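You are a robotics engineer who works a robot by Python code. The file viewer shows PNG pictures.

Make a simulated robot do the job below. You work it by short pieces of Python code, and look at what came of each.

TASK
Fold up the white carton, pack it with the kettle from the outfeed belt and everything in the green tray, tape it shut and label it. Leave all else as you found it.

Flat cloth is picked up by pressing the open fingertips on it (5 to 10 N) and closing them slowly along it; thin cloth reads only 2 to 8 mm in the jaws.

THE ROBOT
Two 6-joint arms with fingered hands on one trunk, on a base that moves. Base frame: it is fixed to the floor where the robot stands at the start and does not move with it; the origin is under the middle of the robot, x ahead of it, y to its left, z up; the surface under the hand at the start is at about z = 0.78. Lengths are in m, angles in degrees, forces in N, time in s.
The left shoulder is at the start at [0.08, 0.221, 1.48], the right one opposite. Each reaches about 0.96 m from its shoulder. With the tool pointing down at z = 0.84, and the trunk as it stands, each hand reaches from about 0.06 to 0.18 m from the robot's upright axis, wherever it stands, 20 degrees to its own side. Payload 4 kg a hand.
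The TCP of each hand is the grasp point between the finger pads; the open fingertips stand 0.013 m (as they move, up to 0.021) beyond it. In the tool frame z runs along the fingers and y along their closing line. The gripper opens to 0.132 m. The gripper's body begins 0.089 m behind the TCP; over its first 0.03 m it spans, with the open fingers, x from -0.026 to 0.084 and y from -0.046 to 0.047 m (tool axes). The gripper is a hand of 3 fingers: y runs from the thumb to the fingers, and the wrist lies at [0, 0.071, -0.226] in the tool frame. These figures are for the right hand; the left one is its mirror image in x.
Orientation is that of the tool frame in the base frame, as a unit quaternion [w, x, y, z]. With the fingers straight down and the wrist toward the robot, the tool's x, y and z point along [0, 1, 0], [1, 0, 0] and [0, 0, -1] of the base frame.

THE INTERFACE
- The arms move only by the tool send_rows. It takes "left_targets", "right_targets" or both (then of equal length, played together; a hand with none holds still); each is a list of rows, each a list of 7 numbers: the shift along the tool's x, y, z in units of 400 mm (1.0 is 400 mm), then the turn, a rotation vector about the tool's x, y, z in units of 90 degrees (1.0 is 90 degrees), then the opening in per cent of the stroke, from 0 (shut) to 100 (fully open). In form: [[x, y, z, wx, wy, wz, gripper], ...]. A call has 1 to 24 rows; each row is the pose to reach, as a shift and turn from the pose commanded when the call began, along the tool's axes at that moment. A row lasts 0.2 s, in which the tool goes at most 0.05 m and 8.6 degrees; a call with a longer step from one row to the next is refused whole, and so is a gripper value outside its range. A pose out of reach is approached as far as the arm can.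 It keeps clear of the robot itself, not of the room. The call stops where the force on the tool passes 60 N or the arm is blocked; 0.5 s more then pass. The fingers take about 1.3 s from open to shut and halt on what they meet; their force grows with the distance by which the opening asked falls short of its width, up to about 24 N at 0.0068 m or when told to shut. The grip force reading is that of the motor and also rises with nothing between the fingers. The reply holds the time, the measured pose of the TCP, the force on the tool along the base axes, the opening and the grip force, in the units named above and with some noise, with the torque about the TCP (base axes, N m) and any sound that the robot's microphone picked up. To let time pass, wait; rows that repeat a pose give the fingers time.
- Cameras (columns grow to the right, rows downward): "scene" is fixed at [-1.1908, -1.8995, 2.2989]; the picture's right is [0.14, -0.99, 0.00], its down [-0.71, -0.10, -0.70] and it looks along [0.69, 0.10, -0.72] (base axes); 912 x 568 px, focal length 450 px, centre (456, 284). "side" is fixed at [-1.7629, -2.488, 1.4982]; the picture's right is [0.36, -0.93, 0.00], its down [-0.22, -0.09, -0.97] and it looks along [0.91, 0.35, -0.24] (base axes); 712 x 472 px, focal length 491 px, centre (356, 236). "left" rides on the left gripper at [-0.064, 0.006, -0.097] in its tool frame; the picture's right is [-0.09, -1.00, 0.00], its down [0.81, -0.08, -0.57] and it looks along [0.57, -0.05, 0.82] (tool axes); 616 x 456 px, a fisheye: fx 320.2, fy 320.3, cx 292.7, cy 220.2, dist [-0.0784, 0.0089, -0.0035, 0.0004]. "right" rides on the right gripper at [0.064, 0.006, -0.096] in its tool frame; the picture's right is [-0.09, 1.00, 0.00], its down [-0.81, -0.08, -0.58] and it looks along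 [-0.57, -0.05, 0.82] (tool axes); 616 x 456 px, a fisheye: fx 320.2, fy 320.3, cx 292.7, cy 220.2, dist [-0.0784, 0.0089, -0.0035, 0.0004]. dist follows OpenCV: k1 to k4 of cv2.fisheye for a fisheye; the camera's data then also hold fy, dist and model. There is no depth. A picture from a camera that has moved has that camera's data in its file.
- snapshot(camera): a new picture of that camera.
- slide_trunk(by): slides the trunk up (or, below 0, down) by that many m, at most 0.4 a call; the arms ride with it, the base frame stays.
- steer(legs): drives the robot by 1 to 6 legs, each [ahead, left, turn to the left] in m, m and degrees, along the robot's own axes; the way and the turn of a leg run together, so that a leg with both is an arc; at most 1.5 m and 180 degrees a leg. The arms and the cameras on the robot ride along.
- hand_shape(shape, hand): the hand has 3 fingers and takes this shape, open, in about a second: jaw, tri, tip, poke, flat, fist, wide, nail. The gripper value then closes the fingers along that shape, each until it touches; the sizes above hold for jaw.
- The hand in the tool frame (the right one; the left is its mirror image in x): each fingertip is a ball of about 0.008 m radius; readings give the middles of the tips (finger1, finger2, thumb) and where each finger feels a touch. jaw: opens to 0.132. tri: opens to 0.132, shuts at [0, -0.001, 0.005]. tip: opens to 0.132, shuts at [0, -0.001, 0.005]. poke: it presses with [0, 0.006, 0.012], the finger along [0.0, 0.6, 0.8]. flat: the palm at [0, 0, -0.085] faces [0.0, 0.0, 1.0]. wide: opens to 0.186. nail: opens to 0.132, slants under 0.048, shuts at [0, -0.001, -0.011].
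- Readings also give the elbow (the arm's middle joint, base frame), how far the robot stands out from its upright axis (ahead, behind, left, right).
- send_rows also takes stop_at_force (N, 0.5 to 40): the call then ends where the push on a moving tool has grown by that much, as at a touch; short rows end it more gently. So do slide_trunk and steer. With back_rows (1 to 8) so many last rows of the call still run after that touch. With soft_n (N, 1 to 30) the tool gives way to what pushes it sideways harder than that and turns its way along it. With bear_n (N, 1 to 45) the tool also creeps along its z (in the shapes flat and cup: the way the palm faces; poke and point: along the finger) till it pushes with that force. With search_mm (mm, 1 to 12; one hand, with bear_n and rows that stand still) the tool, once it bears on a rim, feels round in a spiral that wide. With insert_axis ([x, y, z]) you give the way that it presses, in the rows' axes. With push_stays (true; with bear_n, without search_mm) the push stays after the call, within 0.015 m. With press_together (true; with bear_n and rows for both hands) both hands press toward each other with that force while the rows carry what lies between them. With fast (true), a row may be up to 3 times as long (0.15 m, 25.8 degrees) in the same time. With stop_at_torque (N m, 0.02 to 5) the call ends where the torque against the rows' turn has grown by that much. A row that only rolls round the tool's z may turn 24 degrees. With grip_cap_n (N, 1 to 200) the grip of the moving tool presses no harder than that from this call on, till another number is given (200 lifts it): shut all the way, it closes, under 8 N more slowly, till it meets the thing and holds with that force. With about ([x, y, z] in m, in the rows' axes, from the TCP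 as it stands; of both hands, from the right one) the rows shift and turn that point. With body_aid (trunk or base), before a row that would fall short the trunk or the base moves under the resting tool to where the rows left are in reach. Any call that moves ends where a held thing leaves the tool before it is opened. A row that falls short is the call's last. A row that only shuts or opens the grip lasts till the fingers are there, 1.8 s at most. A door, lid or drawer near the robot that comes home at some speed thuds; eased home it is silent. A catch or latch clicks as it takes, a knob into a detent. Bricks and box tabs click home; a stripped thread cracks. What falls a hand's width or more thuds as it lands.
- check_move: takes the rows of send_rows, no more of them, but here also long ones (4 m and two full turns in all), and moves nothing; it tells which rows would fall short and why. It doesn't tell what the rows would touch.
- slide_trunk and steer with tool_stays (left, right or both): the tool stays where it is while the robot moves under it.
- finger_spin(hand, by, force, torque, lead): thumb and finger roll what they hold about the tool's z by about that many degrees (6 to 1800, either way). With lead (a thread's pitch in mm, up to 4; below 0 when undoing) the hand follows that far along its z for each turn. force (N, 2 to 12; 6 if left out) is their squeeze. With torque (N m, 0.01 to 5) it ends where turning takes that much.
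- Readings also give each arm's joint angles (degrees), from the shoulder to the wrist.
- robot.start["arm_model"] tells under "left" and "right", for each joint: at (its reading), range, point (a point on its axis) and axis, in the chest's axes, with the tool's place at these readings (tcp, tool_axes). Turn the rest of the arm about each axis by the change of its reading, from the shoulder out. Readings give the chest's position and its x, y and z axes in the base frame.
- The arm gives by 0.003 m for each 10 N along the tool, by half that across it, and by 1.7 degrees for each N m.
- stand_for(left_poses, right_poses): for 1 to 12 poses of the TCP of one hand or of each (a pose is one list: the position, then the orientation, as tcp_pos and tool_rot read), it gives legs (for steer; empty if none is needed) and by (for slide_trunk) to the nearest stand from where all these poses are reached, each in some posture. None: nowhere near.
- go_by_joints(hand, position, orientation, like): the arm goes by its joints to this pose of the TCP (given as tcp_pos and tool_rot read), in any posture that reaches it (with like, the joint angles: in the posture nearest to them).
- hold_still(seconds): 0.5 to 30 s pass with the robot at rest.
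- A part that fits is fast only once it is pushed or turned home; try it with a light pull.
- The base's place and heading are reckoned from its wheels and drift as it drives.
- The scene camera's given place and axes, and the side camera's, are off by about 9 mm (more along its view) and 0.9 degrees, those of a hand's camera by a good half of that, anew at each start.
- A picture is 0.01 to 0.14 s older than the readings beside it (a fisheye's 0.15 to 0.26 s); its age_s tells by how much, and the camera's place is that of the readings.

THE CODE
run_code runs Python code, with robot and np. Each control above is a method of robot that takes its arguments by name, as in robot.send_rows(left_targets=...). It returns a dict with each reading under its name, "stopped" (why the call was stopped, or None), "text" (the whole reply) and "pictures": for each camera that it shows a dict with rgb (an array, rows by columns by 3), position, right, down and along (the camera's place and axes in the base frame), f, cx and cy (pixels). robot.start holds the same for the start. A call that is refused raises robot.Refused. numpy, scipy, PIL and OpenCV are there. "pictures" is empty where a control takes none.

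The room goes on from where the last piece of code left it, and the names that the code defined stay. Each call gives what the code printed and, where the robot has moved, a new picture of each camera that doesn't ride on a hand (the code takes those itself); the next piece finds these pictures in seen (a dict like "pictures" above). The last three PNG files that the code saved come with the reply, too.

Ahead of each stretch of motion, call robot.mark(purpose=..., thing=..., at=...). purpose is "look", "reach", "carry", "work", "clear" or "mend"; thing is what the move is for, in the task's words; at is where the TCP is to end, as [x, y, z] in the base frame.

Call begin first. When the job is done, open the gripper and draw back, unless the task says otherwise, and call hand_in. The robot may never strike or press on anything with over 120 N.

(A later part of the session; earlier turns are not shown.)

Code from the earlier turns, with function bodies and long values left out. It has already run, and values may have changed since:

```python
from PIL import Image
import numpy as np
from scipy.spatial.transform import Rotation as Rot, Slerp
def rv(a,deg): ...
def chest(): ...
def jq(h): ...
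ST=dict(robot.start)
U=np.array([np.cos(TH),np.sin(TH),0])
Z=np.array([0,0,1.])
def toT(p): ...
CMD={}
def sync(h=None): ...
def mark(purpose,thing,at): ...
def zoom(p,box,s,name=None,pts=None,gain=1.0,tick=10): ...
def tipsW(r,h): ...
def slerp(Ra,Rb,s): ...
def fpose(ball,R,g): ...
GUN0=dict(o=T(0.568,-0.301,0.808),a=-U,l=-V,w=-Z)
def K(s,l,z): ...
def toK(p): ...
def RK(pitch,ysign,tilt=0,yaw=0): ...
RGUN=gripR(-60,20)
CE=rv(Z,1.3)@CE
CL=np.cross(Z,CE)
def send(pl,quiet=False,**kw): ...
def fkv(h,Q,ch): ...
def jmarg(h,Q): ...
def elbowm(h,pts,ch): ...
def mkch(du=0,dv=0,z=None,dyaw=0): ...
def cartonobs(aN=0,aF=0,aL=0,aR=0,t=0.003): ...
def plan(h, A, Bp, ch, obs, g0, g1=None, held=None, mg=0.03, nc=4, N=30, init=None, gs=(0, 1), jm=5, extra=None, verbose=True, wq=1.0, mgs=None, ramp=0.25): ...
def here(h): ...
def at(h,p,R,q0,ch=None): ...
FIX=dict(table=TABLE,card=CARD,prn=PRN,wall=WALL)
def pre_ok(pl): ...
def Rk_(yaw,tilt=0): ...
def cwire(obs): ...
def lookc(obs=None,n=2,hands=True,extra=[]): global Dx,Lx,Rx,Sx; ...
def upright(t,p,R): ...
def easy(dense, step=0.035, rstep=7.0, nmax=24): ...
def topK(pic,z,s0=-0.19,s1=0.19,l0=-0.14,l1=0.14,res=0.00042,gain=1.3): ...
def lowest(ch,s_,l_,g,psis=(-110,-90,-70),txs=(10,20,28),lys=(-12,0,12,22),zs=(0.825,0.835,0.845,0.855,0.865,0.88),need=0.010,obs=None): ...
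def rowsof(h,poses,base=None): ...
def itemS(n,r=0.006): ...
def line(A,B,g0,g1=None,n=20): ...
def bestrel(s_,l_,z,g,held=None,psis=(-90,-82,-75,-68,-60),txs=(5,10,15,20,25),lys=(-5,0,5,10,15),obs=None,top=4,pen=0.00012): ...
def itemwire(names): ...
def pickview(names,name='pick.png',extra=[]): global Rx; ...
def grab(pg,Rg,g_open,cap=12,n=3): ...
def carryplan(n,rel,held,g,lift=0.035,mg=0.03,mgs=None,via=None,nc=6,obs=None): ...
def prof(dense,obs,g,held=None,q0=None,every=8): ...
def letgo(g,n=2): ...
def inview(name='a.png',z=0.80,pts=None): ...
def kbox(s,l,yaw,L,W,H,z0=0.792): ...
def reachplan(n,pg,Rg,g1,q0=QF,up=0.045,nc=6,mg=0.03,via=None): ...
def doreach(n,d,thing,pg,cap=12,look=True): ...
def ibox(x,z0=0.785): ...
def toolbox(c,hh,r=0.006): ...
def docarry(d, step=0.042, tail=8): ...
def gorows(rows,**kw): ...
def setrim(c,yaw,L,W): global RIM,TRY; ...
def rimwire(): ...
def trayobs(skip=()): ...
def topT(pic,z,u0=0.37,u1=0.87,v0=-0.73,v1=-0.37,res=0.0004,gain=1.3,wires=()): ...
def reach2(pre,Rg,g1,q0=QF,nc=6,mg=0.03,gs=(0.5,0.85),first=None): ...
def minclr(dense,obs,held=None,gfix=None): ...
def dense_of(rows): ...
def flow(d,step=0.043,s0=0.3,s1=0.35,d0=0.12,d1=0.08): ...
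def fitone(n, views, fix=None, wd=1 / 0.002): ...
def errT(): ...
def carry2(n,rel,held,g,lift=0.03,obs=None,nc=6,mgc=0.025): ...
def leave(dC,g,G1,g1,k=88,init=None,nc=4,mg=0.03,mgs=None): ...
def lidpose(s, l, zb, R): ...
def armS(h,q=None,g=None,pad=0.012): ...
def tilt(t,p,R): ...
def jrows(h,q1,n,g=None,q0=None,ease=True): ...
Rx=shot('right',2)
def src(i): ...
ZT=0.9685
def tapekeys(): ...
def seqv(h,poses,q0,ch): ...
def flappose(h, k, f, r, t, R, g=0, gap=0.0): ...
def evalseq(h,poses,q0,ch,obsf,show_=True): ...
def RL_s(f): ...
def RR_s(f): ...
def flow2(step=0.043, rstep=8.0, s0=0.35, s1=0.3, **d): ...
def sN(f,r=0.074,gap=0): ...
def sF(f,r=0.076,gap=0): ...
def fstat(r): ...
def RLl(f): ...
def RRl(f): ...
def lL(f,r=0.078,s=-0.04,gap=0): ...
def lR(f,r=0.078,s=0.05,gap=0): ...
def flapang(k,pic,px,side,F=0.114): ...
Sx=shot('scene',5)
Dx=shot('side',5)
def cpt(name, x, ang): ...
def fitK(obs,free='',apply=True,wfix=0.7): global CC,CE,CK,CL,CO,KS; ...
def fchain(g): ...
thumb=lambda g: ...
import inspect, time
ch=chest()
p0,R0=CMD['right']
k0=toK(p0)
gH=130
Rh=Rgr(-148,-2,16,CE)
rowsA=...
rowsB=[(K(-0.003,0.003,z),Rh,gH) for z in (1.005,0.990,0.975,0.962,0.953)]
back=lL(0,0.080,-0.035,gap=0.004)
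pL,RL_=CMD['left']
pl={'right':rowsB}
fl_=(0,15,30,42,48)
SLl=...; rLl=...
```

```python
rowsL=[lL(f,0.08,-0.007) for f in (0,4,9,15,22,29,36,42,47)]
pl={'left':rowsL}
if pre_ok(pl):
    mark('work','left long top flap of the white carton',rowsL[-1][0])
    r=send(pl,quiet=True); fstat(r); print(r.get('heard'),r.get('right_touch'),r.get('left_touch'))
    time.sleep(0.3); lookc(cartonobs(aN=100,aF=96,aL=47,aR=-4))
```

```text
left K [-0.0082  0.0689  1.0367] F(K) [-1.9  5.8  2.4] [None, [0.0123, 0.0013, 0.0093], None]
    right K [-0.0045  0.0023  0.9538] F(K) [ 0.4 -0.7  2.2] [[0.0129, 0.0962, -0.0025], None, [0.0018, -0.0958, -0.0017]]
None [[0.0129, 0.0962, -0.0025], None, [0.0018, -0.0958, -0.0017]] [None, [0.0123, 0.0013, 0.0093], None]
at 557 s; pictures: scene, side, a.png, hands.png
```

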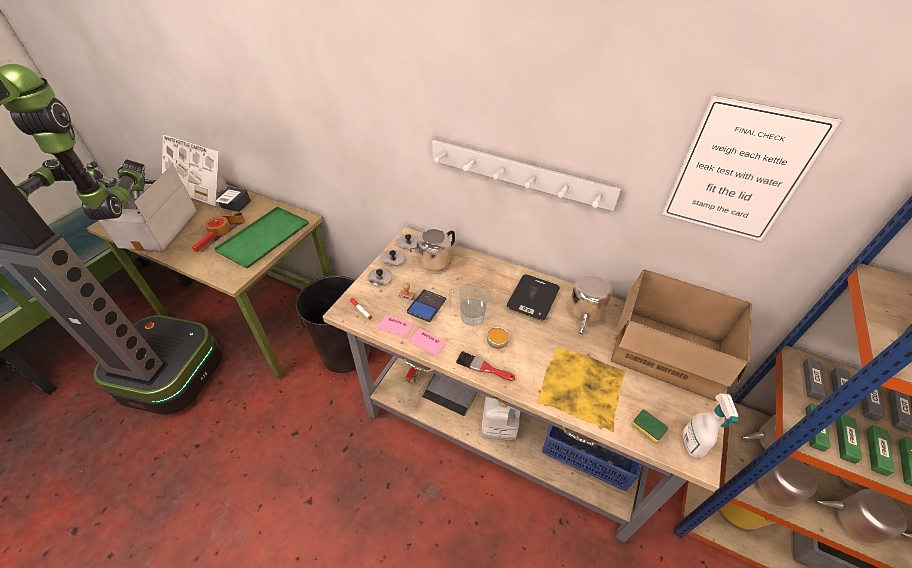

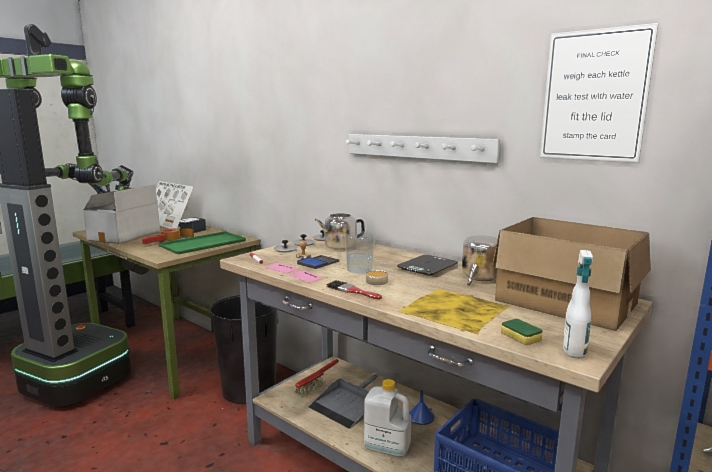

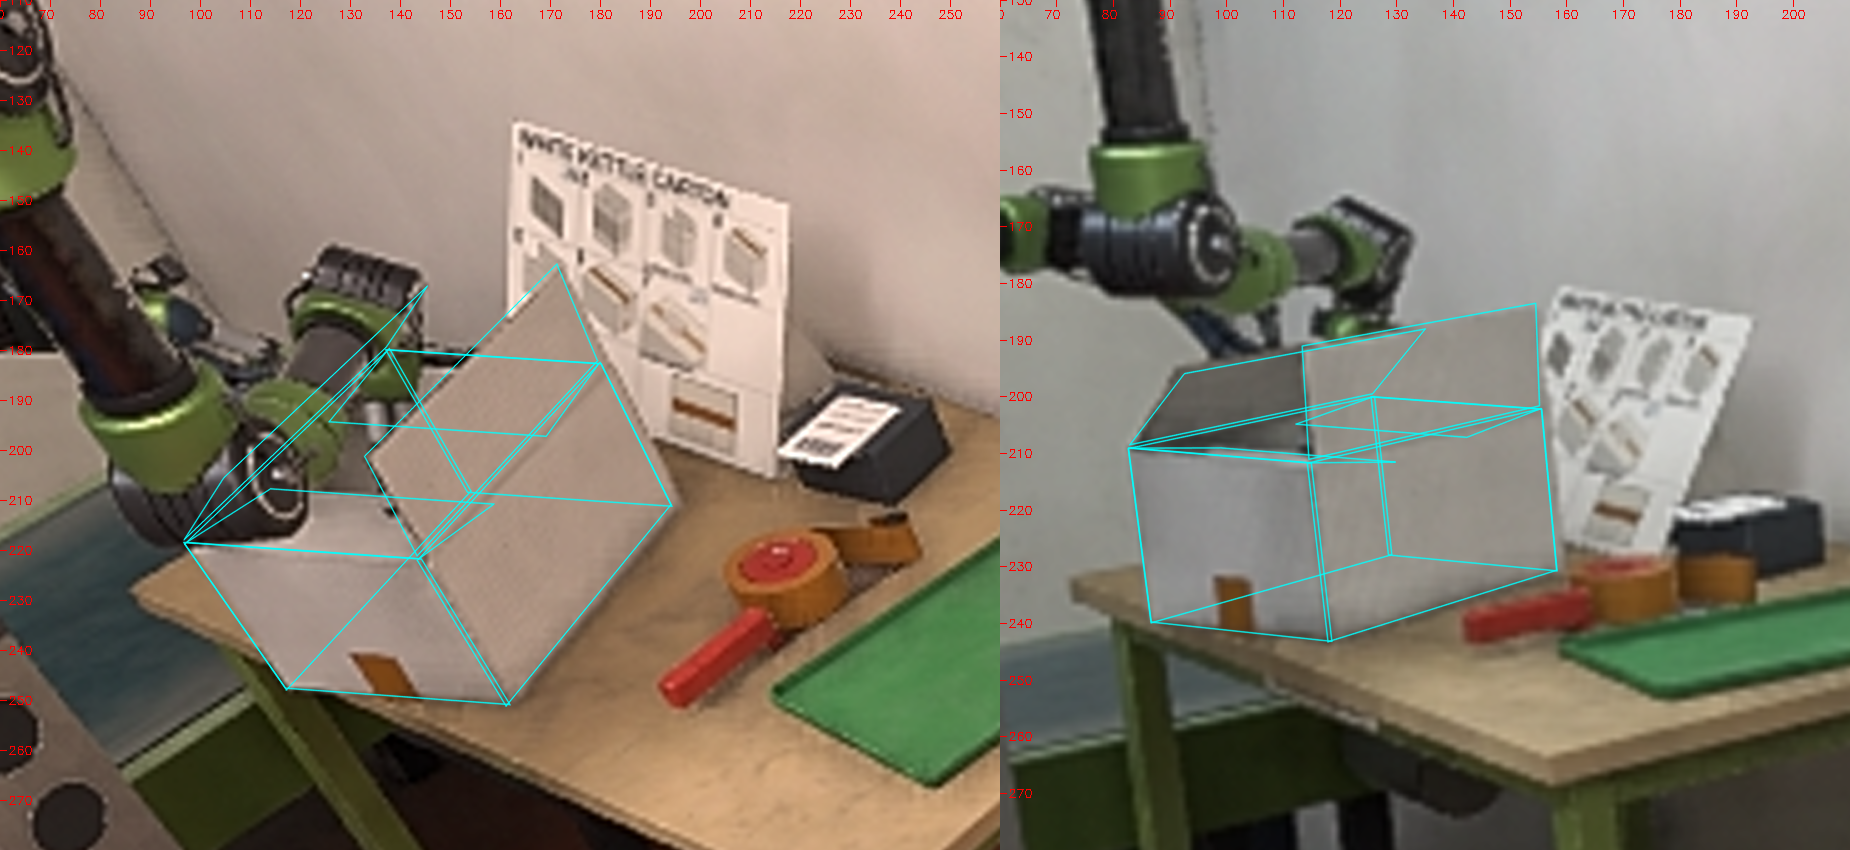

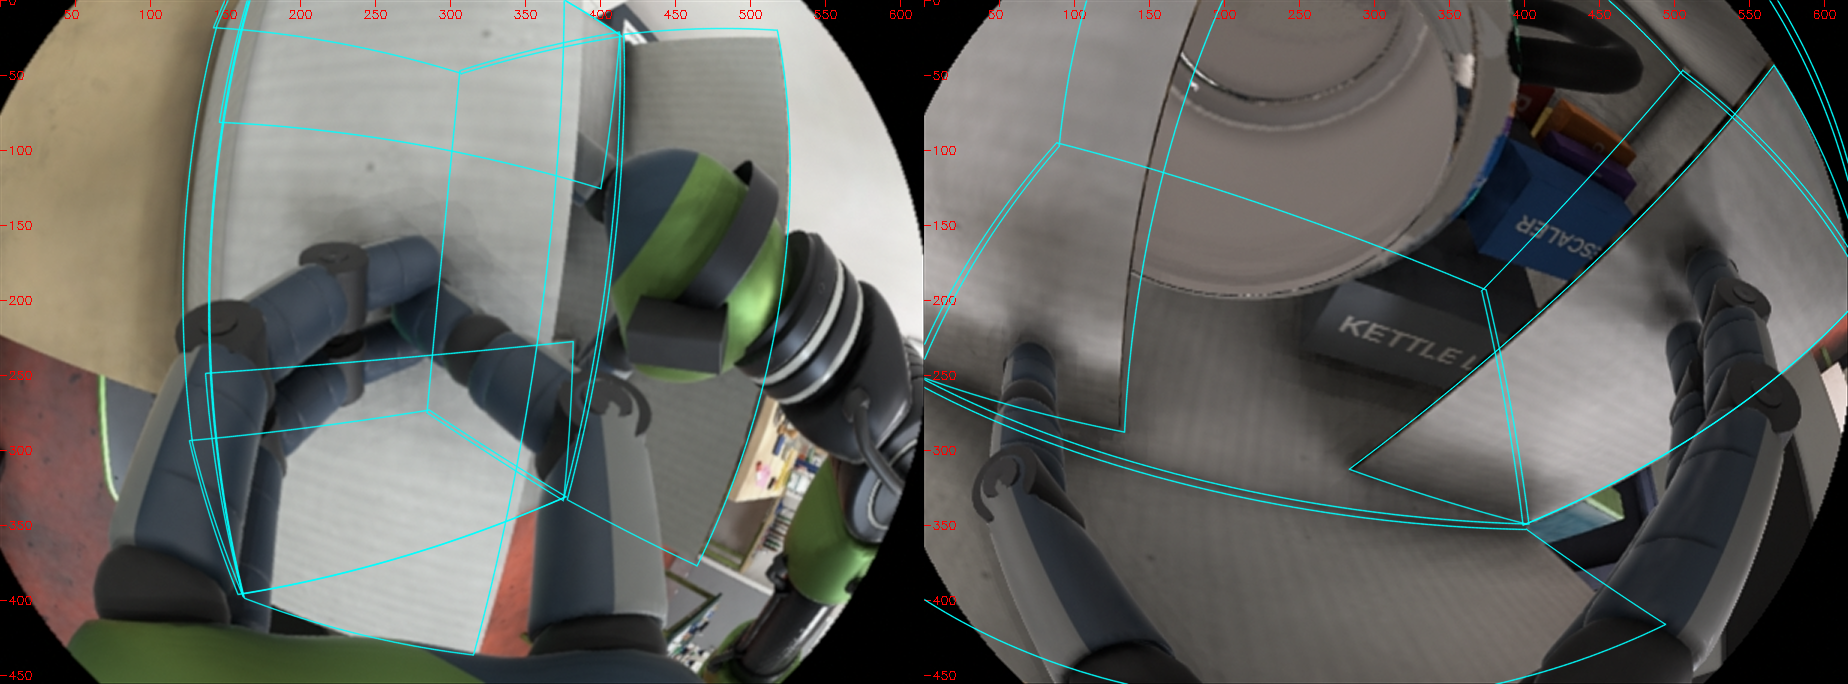

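```python
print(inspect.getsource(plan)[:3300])
a=zoom(Sx,(80,140,200,270),7,tick=5); b=zoom(Dx,(65,160,185,265),8,tick=5)
Image.fromarray(np.hstack([a[:840],b[:840]])).save('b.png')
```

```text
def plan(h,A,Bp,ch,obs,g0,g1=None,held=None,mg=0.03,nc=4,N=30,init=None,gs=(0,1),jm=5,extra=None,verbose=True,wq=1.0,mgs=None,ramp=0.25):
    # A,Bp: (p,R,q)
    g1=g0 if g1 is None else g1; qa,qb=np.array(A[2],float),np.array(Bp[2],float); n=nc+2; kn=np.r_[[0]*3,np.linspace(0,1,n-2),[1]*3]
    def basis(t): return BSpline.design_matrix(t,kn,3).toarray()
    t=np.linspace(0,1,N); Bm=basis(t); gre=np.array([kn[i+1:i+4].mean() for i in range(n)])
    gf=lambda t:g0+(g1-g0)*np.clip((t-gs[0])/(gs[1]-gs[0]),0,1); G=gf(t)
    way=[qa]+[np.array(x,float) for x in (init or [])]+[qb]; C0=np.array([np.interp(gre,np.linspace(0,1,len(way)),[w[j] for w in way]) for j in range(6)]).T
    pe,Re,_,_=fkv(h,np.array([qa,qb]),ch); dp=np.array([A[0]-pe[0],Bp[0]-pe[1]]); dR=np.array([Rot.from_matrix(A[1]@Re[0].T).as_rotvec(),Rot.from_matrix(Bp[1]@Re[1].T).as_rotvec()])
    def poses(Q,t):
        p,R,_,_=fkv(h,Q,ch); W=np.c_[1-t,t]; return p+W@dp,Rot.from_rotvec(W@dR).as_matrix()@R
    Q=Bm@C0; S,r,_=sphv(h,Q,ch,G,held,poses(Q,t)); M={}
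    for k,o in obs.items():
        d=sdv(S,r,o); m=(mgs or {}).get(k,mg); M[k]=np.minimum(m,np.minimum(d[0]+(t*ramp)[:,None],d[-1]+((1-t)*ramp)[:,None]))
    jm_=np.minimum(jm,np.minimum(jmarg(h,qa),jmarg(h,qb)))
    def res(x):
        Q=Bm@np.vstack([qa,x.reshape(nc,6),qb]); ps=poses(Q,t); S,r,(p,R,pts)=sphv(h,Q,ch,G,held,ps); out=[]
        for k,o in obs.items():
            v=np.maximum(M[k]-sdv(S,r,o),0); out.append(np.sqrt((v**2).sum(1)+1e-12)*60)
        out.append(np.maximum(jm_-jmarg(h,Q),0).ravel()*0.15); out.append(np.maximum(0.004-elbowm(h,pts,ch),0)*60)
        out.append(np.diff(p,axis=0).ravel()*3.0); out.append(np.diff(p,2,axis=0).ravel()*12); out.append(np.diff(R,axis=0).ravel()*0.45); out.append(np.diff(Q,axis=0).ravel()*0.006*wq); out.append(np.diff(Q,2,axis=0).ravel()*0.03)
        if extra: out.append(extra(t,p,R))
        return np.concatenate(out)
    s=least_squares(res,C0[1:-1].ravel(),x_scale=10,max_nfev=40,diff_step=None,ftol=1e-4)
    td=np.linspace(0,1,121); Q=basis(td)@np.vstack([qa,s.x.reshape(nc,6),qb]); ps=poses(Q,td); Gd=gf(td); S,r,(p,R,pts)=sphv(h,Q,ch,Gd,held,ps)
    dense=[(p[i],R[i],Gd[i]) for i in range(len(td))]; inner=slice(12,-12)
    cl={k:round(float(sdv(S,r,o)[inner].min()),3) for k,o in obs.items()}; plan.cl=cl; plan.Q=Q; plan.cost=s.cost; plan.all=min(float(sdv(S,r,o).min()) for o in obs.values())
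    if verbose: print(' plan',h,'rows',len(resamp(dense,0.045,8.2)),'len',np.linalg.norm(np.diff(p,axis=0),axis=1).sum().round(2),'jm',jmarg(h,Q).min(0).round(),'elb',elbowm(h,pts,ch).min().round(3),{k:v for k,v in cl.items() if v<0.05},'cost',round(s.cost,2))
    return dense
at 557 s; pictures: b.png
```

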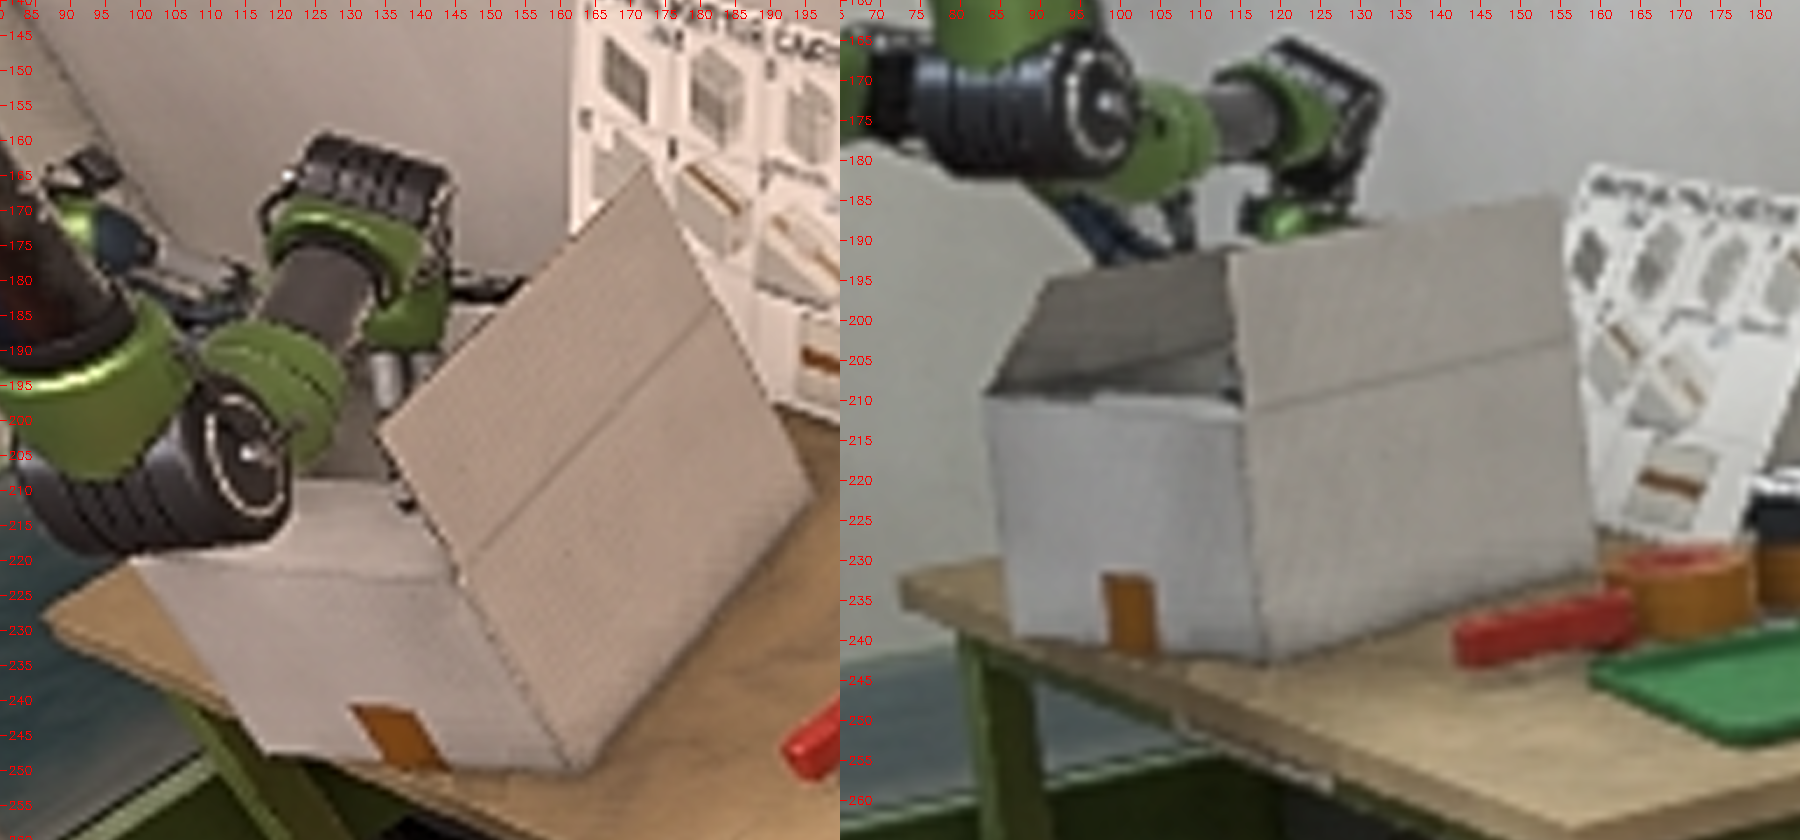

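```python
def sp(x,y): return (80+x/7,140+y/7)
def dp_(x,y): return (65+(x-840)/8,160+y/8)
obs=[(Sx,'bNR',*sp(577,772)),(Sx,'bNL',*sp(264,751)),(Sx,'hNR',*sp(458,578)),(Sx,'tRN',*sp(381,431)),(Sx,'tRF',*sp(645,167)),(Sx,'bFR',*sp(813,496)),
(Dx,'bNL',*dp_(1012,635)),(Dx,'bNR',*dp_(1266,663)),(Dx,'hNL',*dp_(985,399)),(Dx,'hNR',*dp_(1246,415)),(Dx,'tLN',*dp_(1050,279)),(Dx,'tRN',*dp_(1230,254)),(Dx,'tRF',*dp_(1554,196)),
(Rx,'tNL',(1355-924)/1.5,469/1.5),(Rx,'tFL',(1119-924)/1.5,430/1.5)]
fitK(obs,'NFLR')
sync('right'); sync('left'); ch=chest()
for h in ('left','right'): print(h,toK(CMD[h][0]).round(4))
fr_=(-4,15,30,45,62,83,89)
QR_,SR_,rR_=evalseq('right',[lR(f,0.078,0.05) for f in fr_],[-10,10,90,-120,60,-60],ch,lambda i:cartonobs(aN=90,aF=90,aL=85,aR=fr_[i]))
fl_=(45,55,65,75,85)
QL_,SLl,rLl=evalseq('left',[lL(f,0.078,s_) for f,s_ in zip(fl_,(-0.008,-0.012,-0.02,-0.028,-0.034))],jq('left'),ch,lambda i:cartonobs(aN=90,aF=90,aL=fl_[i],aR=-4))
```

```text
shift [ 0.001  -0.0056 -0.0101] {'N': 98.3, 'F': 94.3, 'L': 40.6, 'R': -3.8} rms 0.75 [array([0.1, 0.2]), array([-0.5,  0.5])]
[]
CC [ 0.4518 -0.0051  0.    ] yaw 17.7
left [-0.0092  0.0745  1.0367]
right [-0.0055  0.008   0.9538]
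   [ 0.05  -0.141  1.047] [  17.   -2.   92. -100.   97. -109.] e0.000 jm17 el0.069 {'fR': (-0.003, 3)}
   [ 0.05 -0.11  1.05] [  12.   -4.   94.  -99.   93. -108.] e0.000 jm22 el0.058 {'fR': (-0.003, 0)}
   [ 0.05  -0.089  1.044] [   9.   -5.   95. -100.   89. -108.] e0.000 jm26 el0.052 {'fR': (-0.002, 0)}
   [ 0.05  -0.071  1.035] [   5.   -6.   95. -102.   85. -108.] e0.000 jm29 el0.047 {'fR': (-0.001, 14)}
   [ 0.05  -0.055  1.02 ] [   1.   -6.   95. -106.   81. -108.] e0.000 jm34 el0.045 {'fR': (-0.001, 14)}
   [ 0.05  -0.041  0.996] [  -5.   -7.   95. -114.   75. -107.] e0.000 jm40 el0.046 {'fF': (0.013, 14), 'fR': (-0.001, 14)}
   [ 0.05  -0.039  0.989] [  -5.   -7.   94. -114.   74. -108.] e0.000 jm41 el0.046 {'fF': (0.007, 14), 'fR': (-0.002, 14)}
   [-0.008  0.071  1.035] [  2. -24. 111.  76. -68.  74.] e0.000 jm31 el0.039 {'fL': (-0.001, 7)}
   [-0.012  0.061  1.026] [ -2. -24. 111.  72. -64.  76.] e0.000 jm31 el0.049 {'fL': (-0.001, 7)}
   [-0.02   0.052  1.017] [ -7. -25. 112.  68. -59.  78.] e0.000 jm31 el0.059 {'fL': (-0.001, 7)}
   [-0.028  0.045  1.006] [-12. -25. 112.  63. -55.  81.] e0.000 jm31 el0.071 {'fL': (-0.001, 7)}
   [-0.034  0.04   0.994] [-16. -25. 111.  59. -51.  84.] e0.000 jm32 el0.079 {'fN': (0.01, 7), 'fL': (-0.001, 7)}
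at 557 s; pictures: none, as the robot has not moved
```

```python
oo=cartonobs(aN=92,aF=92,aL=44,aR=-4); oo['L']=armS('left',pad=0); oo['table']=FIX['table']
A_=here('right'); eR=lR(-4,0.078,0.035,gap=0.007); B_=at('right',eR[0],eR[1],QR_[0])
via=at('right',K(0.012,-0.035,1.125),slerp(A_[1],B_[1],0.3),A_[2]); print(via[2].round(),B_[2].round())
dR=plan('right',A_,B_,ch,oo,130,0,mg=0.022,nc=5,init=[via[2],(via[2]+B_[2])/2+[0,0,8,0,0,0]],gs=(0.06,0.42),ramp=0.12)
for i in range(0,121,10): print(toK(dR[i][0]).round(3),round(dR[i][2]),plan.Q[i].round())
```

```text
[ -11.   -7.  122. -139.   76.  -34.] [  19.   -4.   93. -100.   99. -109.]
 plan right rows 16 len 0.37 jm [84. 60. 25.  4.  7. 63.] elb 0.048 {'fF': 0.022, 'fL': 0.016, 'fR': 0.013, 'L': 0.048} cost 0.73
[-0.006  0.008  0.954] 130 [ -22.   -6.   95. -151.   55.  -20.]
[-0.033 -0.024  0.999] 122 [ -23.    1.   98. -160.   83.  -14.]
[-0.048 -0.037  1.049] 91 [ -22.    6.  100. -159.  100.  -12.]
[-0.05  -0.046  1.083] 61 [ -21.    7.  102. -157.  107.  -13.]
[-0.038 -0.061  1.101] 31 [ -19.    7.  107. -157.  108.  -17.]
[-0.018 -0.084  1.11 ] 1 [ -16.    5.  112. -158.  105.  -23.]
[ 0.001 -0.111  1.116] 0 [ -12.    3.  116. -157.  101.  -32.]
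[ 0.015 -0.135  1.116] 0 [  -6.    1.  118. -150.   98.  -42.]
[ 0.023 -0.152  1.109] 0 [   1.   -0.  117. -141.   97.  -55.]
[ 0.029 -0.162  1.098] 0 [   7.   -1.  114. -129.   96.  -68.]
[ 0.031 -0.166  1.084] 0 [  13.   -2.  109. -119.   97.  -81.]
[ 0.033 -0.162  1.066] 0 [  17.   -3.  102. -109.   98.  -95.]
[ 0.035 -0.148  1.047] 0 [  19.   -4.   93. -100.   99. -109.]
at 557 s; pictures: none, as the robot has not moved
```

```python
print(ch)
def chz(dz,dx=0):
    c=list(ch); c[0]=np.array(ch[0])+Z*dz+np.array(ch[1])[:,0]*dx if np.array(ch[1]).shape==(3,3) else None; return tuple(c)
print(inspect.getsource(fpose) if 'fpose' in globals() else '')
for dz in (0,-0.06,-0.105,-0.14):
    c2=chz(dz); print('== dz',dz)
    _=evalseq('right',tapekeys(),[-6,28,64,-86,43,-35],c2,lambda i:{})
```

```text
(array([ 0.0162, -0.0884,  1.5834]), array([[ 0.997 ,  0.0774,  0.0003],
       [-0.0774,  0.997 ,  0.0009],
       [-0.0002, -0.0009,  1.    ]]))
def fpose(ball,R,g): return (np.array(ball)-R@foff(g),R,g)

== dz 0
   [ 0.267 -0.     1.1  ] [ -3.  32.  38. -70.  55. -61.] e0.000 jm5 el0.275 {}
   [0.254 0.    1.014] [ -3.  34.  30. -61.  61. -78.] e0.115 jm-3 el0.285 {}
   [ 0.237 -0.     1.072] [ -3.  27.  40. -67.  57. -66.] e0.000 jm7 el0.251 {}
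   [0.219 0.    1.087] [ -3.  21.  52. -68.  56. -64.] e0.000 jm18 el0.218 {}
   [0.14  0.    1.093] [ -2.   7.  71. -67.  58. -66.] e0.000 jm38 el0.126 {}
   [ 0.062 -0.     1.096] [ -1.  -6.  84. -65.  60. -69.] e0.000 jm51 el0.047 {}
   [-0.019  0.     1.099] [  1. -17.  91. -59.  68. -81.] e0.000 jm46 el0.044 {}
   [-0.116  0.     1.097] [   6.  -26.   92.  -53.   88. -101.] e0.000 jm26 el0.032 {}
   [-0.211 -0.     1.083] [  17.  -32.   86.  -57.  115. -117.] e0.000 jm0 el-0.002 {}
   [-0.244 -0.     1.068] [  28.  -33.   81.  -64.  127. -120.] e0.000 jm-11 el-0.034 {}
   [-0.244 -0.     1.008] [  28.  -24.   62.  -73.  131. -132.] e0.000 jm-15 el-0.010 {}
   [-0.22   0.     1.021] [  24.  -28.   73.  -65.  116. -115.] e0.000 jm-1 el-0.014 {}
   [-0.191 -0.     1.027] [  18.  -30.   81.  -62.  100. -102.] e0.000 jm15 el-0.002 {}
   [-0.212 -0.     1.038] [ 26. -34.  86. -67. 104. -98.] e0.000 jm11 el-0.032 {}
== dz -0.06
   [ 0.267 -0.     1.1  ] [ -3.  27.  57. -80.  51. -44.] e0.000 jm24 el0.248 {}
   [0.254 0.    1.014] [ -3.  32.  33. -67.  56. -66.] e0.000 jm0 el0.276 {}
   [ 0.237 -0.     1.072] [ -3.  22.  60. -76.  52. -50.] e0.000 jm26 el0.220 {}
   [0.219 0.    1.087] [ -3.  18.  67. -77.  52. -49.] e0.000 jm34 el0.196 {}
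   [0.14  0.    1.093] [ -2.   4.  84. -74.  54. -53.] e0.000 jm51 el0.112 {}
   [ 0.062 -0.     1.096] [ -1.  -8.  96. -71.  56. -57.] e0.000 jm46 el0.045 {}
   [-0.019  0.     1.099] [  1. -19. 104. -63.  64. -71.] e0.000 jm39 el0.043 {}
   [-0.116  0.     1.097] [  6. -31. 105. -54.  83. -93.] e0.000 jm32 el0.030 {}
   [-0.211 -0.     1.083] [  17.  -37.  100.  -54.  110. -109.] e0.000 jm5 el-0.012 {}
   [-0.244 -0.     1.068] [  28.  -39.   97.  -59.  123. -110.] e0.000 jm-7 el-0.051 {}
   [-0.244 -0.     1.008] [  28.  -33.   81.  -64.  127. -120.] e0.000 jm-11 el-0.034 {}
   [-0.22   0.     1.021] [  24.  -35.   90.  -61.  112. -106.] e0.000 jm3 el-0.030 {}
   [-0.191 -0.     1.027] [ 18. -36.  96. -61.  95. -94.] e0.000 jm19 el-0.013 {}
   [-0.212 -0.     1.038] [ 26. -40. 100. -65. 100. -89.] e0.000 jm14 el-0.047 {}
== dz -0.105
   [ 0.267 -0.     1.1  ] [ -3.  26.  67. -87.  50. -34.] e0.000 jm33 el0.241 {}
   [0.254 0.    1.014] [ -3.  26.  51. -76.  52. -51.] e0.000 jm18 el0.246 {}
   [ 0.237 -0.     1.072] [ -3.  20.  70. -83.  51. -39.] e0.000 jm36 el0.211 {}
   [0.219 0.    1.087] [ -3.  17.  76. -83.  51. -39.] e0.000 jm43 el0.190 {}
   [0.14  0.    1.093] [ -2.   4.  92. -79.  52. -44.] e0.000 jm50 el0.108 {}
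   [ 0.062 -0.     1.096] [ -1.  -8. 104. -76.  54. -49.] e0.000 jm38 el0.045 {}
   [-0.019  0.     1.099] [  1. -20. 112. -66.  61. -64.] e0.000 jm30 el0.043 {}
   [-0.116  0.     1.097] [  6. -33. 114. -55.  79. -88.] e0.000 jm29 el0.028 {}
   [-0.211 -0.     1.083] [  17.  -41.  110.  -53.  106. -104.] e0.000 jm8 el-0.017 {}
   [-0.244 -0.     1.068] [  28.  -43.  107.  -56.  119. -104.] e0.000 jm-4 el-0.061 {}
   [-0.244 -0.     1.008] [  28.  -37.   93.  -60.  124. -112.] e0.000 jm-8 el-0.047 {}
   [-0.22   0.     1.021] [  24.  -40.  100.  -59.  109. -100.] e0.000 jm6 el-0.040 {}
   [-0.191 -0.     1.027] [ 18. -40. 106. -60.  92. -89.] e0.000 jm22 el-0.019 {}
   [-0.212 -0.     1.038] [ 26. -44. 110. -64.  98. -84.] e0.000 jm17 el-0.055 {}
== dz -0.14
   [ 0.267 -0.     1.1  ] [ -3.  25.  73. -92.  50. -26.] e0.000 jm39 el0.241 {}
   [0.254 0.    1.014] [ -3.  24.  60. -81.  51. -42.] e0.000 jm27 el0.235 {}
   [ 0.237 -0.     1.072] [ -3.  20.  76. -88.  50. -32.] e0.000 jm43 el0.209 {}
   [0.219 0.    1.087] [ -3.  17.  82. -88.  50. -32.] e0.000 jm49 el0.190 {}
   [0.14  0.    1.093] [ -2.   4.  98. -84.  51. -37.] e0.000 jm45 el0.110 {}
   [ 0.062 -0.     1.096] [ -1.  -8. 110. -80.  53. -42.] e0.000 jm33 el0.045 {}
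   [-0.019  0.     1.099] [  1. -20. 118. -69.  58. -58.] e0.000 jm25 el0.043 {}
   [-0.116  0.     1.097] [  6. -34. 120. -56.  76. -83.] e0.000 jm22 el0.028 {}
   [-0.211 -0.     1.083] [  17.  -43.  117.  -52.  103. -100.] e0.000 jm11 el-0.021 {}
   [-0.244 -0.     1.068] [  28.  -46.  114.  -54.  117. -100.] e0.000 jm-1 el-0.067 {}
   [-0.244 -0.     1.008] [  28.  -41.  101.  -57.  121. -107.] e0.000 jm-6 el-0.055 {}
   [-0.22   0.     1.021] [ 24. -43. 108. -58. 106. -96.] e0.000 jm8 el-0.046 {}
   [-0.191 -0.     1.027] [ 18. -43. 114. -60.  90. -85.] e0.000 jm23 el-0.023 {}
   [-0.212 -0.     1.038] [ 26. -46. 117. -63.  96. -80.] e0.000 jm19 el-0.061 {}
at 557 s; pictures: none, as the robot has not moved
```

```python
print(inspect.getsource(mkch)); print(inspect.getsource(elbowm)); 
print(toT(np.r_[ST['robot x, y, heading'][:2],0]) if 'robot x, y, heading' in ST else [k for k in ST if 'robot' in k], np.degrees(np.arctan2(U[1],U[0])))
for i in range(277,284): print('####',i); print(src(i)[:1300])
```

```text
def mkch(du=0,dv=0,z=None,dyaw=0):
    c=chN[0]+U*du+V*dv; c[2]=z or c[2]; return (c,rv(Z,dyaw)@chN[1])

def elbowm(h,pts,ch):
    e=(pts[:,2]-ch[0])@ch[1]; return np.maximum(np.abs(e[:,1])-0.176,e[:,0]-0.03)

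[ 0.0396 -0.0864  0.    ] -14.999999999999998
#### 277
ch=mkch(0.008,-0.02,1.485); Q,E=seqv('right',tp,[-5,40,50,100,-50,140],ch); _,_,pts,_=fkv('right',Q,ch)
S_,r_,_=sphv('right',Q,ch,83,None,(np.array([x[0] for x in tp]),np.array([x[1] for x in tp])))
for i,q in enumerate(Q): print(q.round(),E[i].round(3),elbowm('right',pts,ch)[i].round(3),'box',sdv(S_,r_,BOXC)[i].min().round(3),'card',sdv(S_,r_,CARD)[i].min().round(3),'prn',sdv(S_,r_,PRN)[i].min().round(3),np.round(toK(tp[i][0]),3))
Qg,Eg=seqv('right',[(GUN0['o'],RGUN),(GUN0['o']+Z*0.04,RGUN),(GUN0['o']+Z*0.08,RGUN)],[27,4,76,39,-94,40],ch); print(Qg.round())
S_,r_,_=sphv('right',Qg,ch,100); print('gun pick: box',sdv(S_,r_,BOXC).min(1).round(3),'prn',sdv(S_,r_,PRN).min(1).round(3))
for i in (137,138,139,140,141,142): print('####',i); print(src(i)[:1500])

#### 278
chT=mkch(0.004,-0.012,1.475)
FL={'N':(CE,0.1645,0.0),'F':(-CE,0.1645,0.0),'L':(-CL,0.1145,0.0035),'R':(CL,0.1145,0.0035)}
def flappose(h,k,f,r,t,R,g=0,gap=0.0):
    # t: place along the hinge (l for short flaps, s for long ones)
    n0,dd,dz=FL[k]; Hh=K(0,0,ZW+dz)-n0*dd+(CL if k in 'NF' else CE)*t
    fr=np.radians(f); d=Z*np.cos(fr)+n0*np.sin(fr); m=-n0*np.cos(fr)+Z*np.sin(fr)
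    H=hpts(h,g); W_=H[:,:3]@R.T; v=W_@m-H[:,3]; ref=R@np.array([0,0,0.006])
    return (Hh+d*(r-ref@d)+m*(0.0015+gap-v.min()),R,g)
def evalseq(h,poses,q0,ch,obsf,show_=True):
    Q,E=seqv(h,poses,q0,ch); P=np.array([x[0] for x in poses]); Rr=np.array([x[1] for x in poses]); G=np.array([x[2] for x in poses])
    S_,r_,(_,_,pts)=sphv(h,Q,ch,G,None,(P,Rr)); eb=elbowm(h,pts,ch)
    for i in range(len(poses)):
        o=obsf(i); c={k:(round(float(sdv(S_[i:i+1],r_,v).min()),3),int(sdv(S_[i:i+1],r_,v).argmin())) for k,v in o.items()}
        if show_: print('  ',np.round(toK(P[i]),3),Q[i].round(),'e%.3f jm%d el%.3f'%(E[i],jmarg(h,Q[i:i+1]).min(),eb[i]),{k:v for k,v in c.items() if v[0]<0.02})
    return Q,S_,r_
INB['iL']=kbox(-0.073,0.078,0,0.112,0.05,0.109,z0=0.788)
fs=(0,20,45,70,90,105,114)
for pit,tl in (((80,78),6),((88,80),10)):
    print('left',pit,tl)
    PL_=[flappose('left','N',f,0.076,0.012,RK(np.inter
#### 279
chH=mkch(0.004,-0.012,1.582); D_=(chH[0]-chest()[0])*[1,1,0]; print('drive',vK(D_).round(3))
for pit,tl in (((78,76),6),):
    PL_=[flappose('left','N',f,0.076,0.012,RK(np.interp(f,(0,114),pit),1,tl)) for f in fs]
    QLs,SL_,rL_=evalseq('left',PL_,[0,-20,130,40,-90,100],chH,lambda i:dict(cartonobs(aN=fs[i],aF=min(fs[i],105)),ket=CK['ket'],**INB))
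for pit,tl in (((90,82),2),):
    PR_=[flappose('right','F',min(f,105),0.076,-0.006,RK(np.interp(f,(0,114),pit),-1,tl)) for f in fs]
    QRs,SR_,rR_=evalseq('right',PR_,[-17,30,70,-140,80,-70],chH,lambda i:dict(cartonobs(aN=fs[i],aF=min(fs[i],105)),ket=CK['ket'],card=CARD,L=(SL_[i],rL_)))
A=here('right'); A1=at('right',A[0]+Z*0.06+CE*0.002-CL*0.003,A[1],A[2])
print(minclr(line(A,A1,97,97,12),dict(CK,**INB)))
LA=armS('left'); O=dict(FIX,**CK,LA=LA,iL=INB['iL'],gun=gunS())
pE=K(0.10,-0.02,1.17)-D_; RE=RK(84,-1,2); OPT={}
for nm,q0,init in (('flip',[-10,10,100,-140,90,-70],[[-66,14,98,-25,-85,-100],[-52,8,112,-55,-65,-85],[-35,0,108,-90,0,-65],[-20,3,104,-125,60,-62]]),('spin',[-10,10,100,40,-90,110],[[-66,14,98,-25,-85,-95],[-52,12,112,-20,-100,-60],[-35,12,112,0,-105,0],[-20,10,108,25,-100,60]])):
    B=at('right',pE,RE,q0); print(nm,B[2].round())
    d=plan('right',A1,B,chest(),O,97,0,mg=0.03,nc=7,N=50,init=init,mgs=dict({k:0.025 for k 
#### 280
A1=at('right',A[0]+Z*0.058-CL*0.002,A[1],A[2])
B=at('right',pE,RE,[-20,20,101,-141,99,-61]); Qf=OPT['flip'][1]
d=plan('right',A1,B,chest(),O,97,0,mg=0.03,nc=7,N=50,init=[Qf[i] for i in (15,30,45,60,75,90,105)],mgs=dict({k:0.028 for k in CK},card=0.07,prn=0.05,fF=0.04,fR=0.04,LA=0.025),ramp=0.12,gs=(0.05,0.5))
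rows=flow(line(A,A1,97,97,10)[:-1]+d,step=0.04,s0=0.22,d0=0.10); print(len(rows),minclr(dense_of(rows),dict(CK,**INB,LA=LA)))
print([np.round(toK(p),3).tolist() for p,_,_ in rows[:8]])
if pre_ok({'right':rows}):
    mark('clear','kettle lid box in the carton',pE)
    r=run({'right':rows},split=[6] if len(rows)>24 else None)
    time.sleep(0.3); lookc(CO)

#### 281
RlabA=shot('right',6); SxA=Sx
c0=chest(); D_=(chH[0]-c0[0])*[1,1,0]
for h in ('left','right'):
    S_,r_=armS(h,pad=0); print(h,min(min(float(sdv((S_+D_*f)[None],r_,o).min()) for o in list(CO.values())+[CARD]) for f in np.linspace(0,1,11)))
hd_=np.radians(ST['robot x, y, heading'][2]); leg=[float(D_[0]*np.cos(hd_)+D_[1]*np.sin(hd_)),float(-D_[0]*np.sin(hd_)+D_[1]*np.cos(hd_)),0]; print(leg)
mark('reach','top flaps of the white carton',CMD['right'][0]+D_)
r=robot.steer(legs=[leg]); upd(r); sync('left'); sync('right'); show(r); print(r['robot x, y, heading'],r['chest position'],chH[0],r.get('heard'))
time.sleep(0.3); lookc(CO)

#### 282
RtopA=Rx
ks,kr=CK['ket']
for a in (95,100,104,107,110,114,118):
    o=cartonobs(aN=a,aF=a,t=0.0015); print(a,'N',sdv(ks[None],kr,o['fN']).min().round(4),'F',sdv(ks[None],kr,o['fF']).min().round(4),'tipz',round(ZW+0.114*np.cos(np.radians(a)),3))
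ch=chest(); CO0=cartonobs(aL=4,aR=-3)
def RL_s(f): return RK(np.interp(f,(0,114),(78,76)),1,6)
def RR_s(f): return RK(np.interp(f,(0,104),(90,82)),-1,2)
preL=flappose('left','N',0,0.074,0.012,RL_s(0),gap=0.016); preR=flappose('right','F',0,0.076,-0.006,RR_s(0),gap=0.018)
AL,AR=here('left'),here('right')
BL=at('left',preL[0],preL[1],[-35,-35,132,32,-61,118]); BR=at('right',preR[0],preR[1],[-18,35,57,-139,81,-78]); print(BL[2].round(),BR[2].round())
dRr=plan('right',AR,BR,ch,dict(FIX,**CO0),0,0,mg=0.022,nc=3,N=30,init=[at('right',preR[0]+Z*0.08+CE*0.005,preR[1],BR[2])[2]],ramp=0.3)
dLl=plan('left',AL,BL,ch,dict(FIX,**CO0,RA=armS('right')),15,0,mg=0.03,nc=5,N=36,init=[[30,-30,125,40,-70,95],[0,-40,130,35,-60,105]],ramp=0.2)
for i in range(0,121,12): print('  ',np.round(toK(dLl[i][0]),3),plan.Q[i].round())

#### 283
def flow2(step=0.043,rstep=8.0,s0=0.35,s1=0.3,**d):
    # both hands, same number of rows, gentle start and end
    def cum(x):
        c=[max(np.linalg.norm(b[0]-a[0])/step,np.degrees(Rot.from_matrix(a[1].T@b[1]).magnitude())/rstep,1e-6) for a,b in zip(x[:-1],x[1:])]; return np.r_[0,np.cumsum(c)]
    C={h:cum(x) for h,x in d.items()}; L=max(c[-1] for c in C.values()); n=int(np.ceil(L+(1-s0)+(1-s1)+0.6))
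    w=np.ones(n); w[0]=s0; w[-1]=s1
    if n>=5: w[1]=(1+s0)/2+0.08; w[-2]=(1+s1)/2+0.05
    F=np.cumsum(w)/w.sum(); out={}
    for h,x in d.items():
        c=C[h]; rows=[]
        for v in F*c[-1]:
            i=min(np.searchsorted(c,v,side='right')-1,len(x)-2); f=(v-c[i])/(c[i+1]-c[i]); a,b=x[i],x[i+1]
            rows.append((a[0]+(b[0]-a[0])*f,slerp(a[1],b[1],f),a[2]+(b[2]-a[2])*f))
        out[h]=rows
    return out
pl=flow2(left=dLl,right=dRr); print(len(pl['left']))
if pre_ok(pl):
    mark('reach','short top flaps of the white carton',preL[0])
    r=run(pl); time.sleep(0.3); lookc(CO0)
at 557 s; pictures: none, as the robot has not moved
```

```python
ch=chest()
def chk(ds,dl,z,dy=0):
    c=ch[0]+CE*ds+CL*dl; c[2]=z; return (c,rv(Z,dy)@ch[1])
tp=tapekeys()
LH=[lL(85,0.078,-0.034)[:2],(K(-0.058,0,ZT+0.012),RK(66,1,-4)),(K(-0.04,0.086,ZT+0.012),RK(66,1,28))]
out=[]
for ds in (0,-0.02,-0.04,-0.06,-0.08):
  for dl in (0,-0.02,-0.04,-0.06,-0.08):
    for z in (1.50,1.475,1.44,1.41):
        c2=chk(ds,dl,z); Q,E=seqv('right',tp,[-6,28,64,-86,43,-35],c2); _,_,pts,_=fkv('right',Q,c2)
        Qg,Eg=seqv('right',[(GUN0['o'],RGUN),(GUN0['o']+Z*0.08,RGUN)],[27,4,78,-140,101,-143],c2); _,_,pg_,_=fkv('right',Qg,c2)
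        Ql,El=seqv('left',LH,[-16,-25,111,59,-51,84],c2); _,_,pl_,_=fkv('left',Ql,c2)
        e=max(E.max(),Eg.max(),El.max()); jm=min(jmarg('right',Q).min(),jmarg('right',Qg).min(),jmarg('left',Ql).min()); eb=min(elbowm('right',pts,c2).min(),elbowm('right',pg_,c2).min(),elbowm('left',pl_,c2).min())
        if e<0.002 and eb>0: out.append((round(float(jm),1),ds,dl,z,round(float(eb),3),jmarg('right',Q).min(0).round().tolist(),jmarg('right',Qg).min().round(),jmarg('left',Ql).min().round()))
out.sort(key=lambda x:-x[0])
for x in out[:25]: print(x)
```

```text
(9.8, 0, -0.04, 1.5, 0.005, [95.0, 23.0, 12.0, 81.0, 14.0, 36.0], np.float64(10.0), np.float64(16.0))
(8.2, -0.04, -0.08, 1.44, 0.002, [74.0, 25.0, 13.0, 75.0, 36.0, 30.0], np.float64(8.0), np.float64(8.0))
(8.0, -0.02, -0.04, 1.475, 0.011, [96.0, 23.0, 12.0, 79.0, 17.0, 40.0], np.float64(8.0), np.float64(14.0))
(6.8, 0, -0.04, 1.475, 0.005, [95.0, 21.0, 20.0, 76.0, 17.0, 38.0], np.float64(7.0), np.float64(12.0))
(6.7, -0.04, -0.06, 1.44, 0.009, [85.0, 24.0, 14.0, 75.0, 29.0, 38.0], np.float64(7.0), np.float64(10.0))
(6.5, -0.02, -0.02, 1.475, 0.025, [101.0, 23.0, 12.0, 79.0, 8.0, 49.0], np.float64(6.0), np.float64(15.0))
(6.0, -0.06, -0.08, 1.41, 0.014, [78.0, 27.0, 13.0, 73.0, 38.0, 37.0], np.float64(6.0), np.float64(7.0))
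(5.5, -0.02, -0.06, 1.44, 0.0, [81.0, 21.0, 22.0, 73.0, 30.0, 34.0], np.float64(6.0), np.float64(8.0))
(5.1, -0.04, -0.04, 1.44, 0.018, [97.0, 24.0, 14.0, 75.0, 22.0, 46.0], np.float64(5.0), np.float64(11.0))
(4.5, -0.04, -0.08, 1.41, 0.004, [74.0, 24.0, 20.0, 70.0, 39.0, 33.0], np.float64(5.0), np.float64(4.0))
(4.4, -0.06, -0.06, 1.41, 0.019, [88.0, 26.0, 14.0, 73.0, 32.0, 43.0], np.float64(4.0), np.float64(8.0))
(4.0, -0.06, -0.04, 1.44, 0.024, [98.0, 27.0, 4.0, 78.0, 23.0, 47.0], np.float64(6.0), np.float64(13.0))
(3.9, -0.06, -0.02, 1.44, 0.031, [101.0, 27.0, 4.0, 78.0, 16.0, 54.0], np.float64(5.0), np.float64(15.0))
(3.8, -0.02, -0.04, 1.44, 0.012, [96.0, 21.0, 22.0, 73.0, 21.0, 44.0], np.float64(4.0), np.float64(9.0))
(3.7, -0.06, -0.06, 1.44, 0.017, [88.0, 27.0, 4.0, 78.0, 29.0, 41.0], np.float64(8.0), np.float64(12.0))
(3.6, -0.04, -0.02, 1.44, 0.028, [101.0, 24.0, 14.0, 75.0, 14.0, 53.0], np.float64(4.0), np.float64(12.0))
(3.5, 0, -0.02, 1.475, 0.005, [97.0, 21.0, 20.0, 77.0, 3.0, 50.0], np.float64(5.0), np.float64(13.0))
(3.3, -0.06, 0, 1.44, 0.008, [96.0, 28.0, 3.0, 78.0, 9.0, 60.0], np.float64(4.0), np.float64(15.0))
(3.3, -0.08, -0.04, 1.41, 0.03, [98.0, 28.0, 3.0, 76.0, 27.0, 52.0], np.float64(4.0), np.float64(12.0))
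(3.2, -0.04, -0.06, 1.41, 0.011, [85.0, 23.0, 20.0, 70.0, 33.0, 41.0], np.float64(3.0), np.float64(6.0))
(3.0, -0.06, -0.08, 1.44, 0.012, [78.0, 28.0, 3.0, 79.0, 35.0, 34.0], np.float64(9.0), np.float64(10.0))
(3.0, -0.08, -0.02, 1.41, 0.035, [101.0, 29.0, 3.0, 77.0, 21.0, 57.0], np.float64(3.0), np.float64(13.0))
(3.0, -0.08, -0.06, 1.41, 0.026, [89.0, 29.0, 3.0, 77.0, 32.0, 46.0], np.float64(6.0), np.float64(11.0))
(2.9, -0.06, -0.04, 1.41, 0.025, [98.0, 25.0, 14.0, 73.0, 26.0, 50.0], np.float64(3.0), np.float64(10.0))
(2.6, 0, -0.04, 1.44, 0.005, [95.0, 18.0, 22.0, 71.0, 20.0, 42.0], np.float64(3.0), np.float64(7.0))
at 557 s; pictures: none, as the robot has not moved
```

```python
D_=CE*-0.015+CL*-0.04; DZ=1.48-ch[0][2]; chT=chk(-0.015,-0.04,1.48)
eR=lR(-4,0.078,0.04,gap=0.013); pE=eR[0]-D_-Z*DZ
B_=at('right',pE,eR[1],[12,0,110,-110,95,-90]); print(toK(pE).round(3),B_[2].round())
via=at('right',K(0.0,-0.035,1.10),slerp(A_[1],B_[1],0.25),A_[2]); print(via[2].round())
dR=plan('right',A_,B_,ch,oo,130,0,mg=0.022,nc=5,init=[via[2]],gs=(0.08,0.55),ramp=0.11,jm=7)
for i in range(0,121,10): print(toK(dR[i][0]).round(3),round(dR[i][2]),plan.Q[i].round())
rowsR=flow(dR,step=0.035,s0=0.35,d0=0.10); n=len(rowsR); print(n)
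fL_=np.interp(np.arange(1,n+1),(0,n*0.42,n*0.55,n-1,n),(0,0,0.2,0.93,1))
pL,RL_=CMD['left']; e0=lL(42,0.078,-0.009)
def lpose(u):
    x=lL(42+40*u,0.078,-0.009-0.025*u); w=max(0,1-u*4); return (x[0]+(pL-e0[0])*w,Rot.from_rotvec(Rot.from_matrix(RL_@e0[1].T).as_rotvec()*w).as_matrix()@x[1],0)
rowsL=[lpose(u) for u in fL_]; print((pL-e0[0]).round(4))
QL_,SLl,rLl=evalseq('left',rowsL,jq('left'),ch,lambda i:{},show_=False)
_=evalseq('right',rowsR,jq('right'),ch,lambda i:dict(cartonobs(aN=92,aF=92,aL=42+40*fL_[i],aR=-4),L=(SLl[i],rLl)))
```

```text
[ 0.055 -0.114  1.15 ] [ 13.  -2. 109. -98.  96. -91.]
[ -12.   -9.  120. -140.   73.  -33.]
 plan right rows 12 len 0.34 jm [85. 60. 22.  5. 19. 81.] elb 0.048 {'cR': 0.031, 'fN': 0.019, 'fF': 0.003, 'fL': 0.013, 'fR': 0.01} cost 1.5
[-0.006  0.008  0.954] 130 [ -22.   -6.   95. -151.   55.  -20.]
[ 0.004 -0.015  0.973] 129 [ -22.   -2.   96. -157.   66.  -21.]
[ 0.029 -0.029  1.003] 106 [ -20.    1.   98. -159.   71.  -23.]
[ 0.058 -0.035  1.042] 83 [ -18.    3.  103. -157.   72.  -25.]
[ 0.078 -0.039  1.09 ] 60 [ -16.    3.  109. -153.   72.  -27.]
[ 0.085 -0.044  1.137] 37 [ -13.    2.  115. -148.   73.  -30.]
[ 0.081 -0.051  1.167] 14 [ -10.    1.  120. -141.   74.  -35.]
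[ 0.073 -0.06   1.171] 0 [  -6.   -0.  121. -134.   76.  -43.]
[ 0.064 -0.071  1.16 ] 0 [  -3.   -1.  119. -127.   80.  -52.]
[ 0.058 -0.081  1.148] 0 [   1.   -2.  117. -119.   83.  -62.]
[ 0.056 -0.092  1.144] 0 [   5.   -2.  114. -112.   87.  -72.]
[ 0.056 -0.103  1.147] 0 [   9.   -2.  112. -105.   91.  -82.]
[ 0.055 -0.114  1.15 ] 0 [ 13.  -2. 109. -98.  96. -91.]
15
[-0.0002  0.0004 -0.0003]
   [-0.004 -0.003  0.961] [ -22.   -4.   96. -154.   61.  -21.] e0.000 jm9 el0.059 {'fN': (-0.002, 7), 'fF': (-0.007, 0), 'fL': (0.018, 5), 'fR': (0.018, 24)}
   [ 0.004 -0.015  0.973] [ -22.   -2.   96. -157.   66.  -21.] e0.000 jm7 el0.072 {'fN': (0.015, 7), 'fF': (0.001, 0), 'fL': (0.018, 5), 'fR': (0.015, 24)}
   [ 0.02  -0.025  0.992] [ -21.    0.   98. -158.   70.  -22.] e0.000 jm5 el0.084 {'fF': (0.013, 0), 'fL': (0.018, 4), 'fR': (0.01, 24)}
   [ 0.04  -0.032  1.016] [ -20.    2.  100. -158.   72.  -24.] e0.000 jm5 el0.094 {'fR': (0.017, 24)}
   [ 0.059 -0.036  1.043] [ -18.    3.  103. -157.   72.  -25.] e0.000 jm7 el0.099 {}
   [ 0.072 -0.038  1.073] [ -17.    3.  107. -155.   72.  -26.] e0.000 jm9 el0.101 {}
   [ 0.081 -0.041  1.105] [ -15.    3.  111. -152.   73.  -28.] e0.000 jm12 el0.100 {}
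   [ 0.085 -0.044  1.137] [ -13.    2.  116. -148.   73.  -30.] e0.000 jm16 el0.096 {}
   [ 0.081 -0.051  1.167] [ -10.    1.  120. -141.   74.  -35.] e0.000 jm22 el0.089 {}
   [ 0.071 -0.063  1.17 ] [  -6.   -1.  121. -132.   77.  -45.] e0.000 jm22 el0.079 {}
   [ 0.062 -0.074  1.156] [  -2.   -2.  119. -124.   81.  -55.] e0.000 jm24 el0.072 {}
   [ 0.057 -0.085  1.146] [   2.   -2.  116. -117.   85.  -65.] e0.000 jm27 el0.069 {}
   [ 0.056 -0.095  1.144] [   6.   -2.  114. -110.   88.  -74.] e0.000 jm26 el0.068 {}
   [ 0.056 -0.104  1.147] [   9.   -2.  112. -104.   92.  -83.] e0.000 jm23 el0.068 {}
   [ 0.055 -0.114  1.15 ] [ 13.  -2. 109. -98.  96. -91.] e0.000 jm19 el0.068 {}
at 557 s; pictures: none, as the robot has not moved
```

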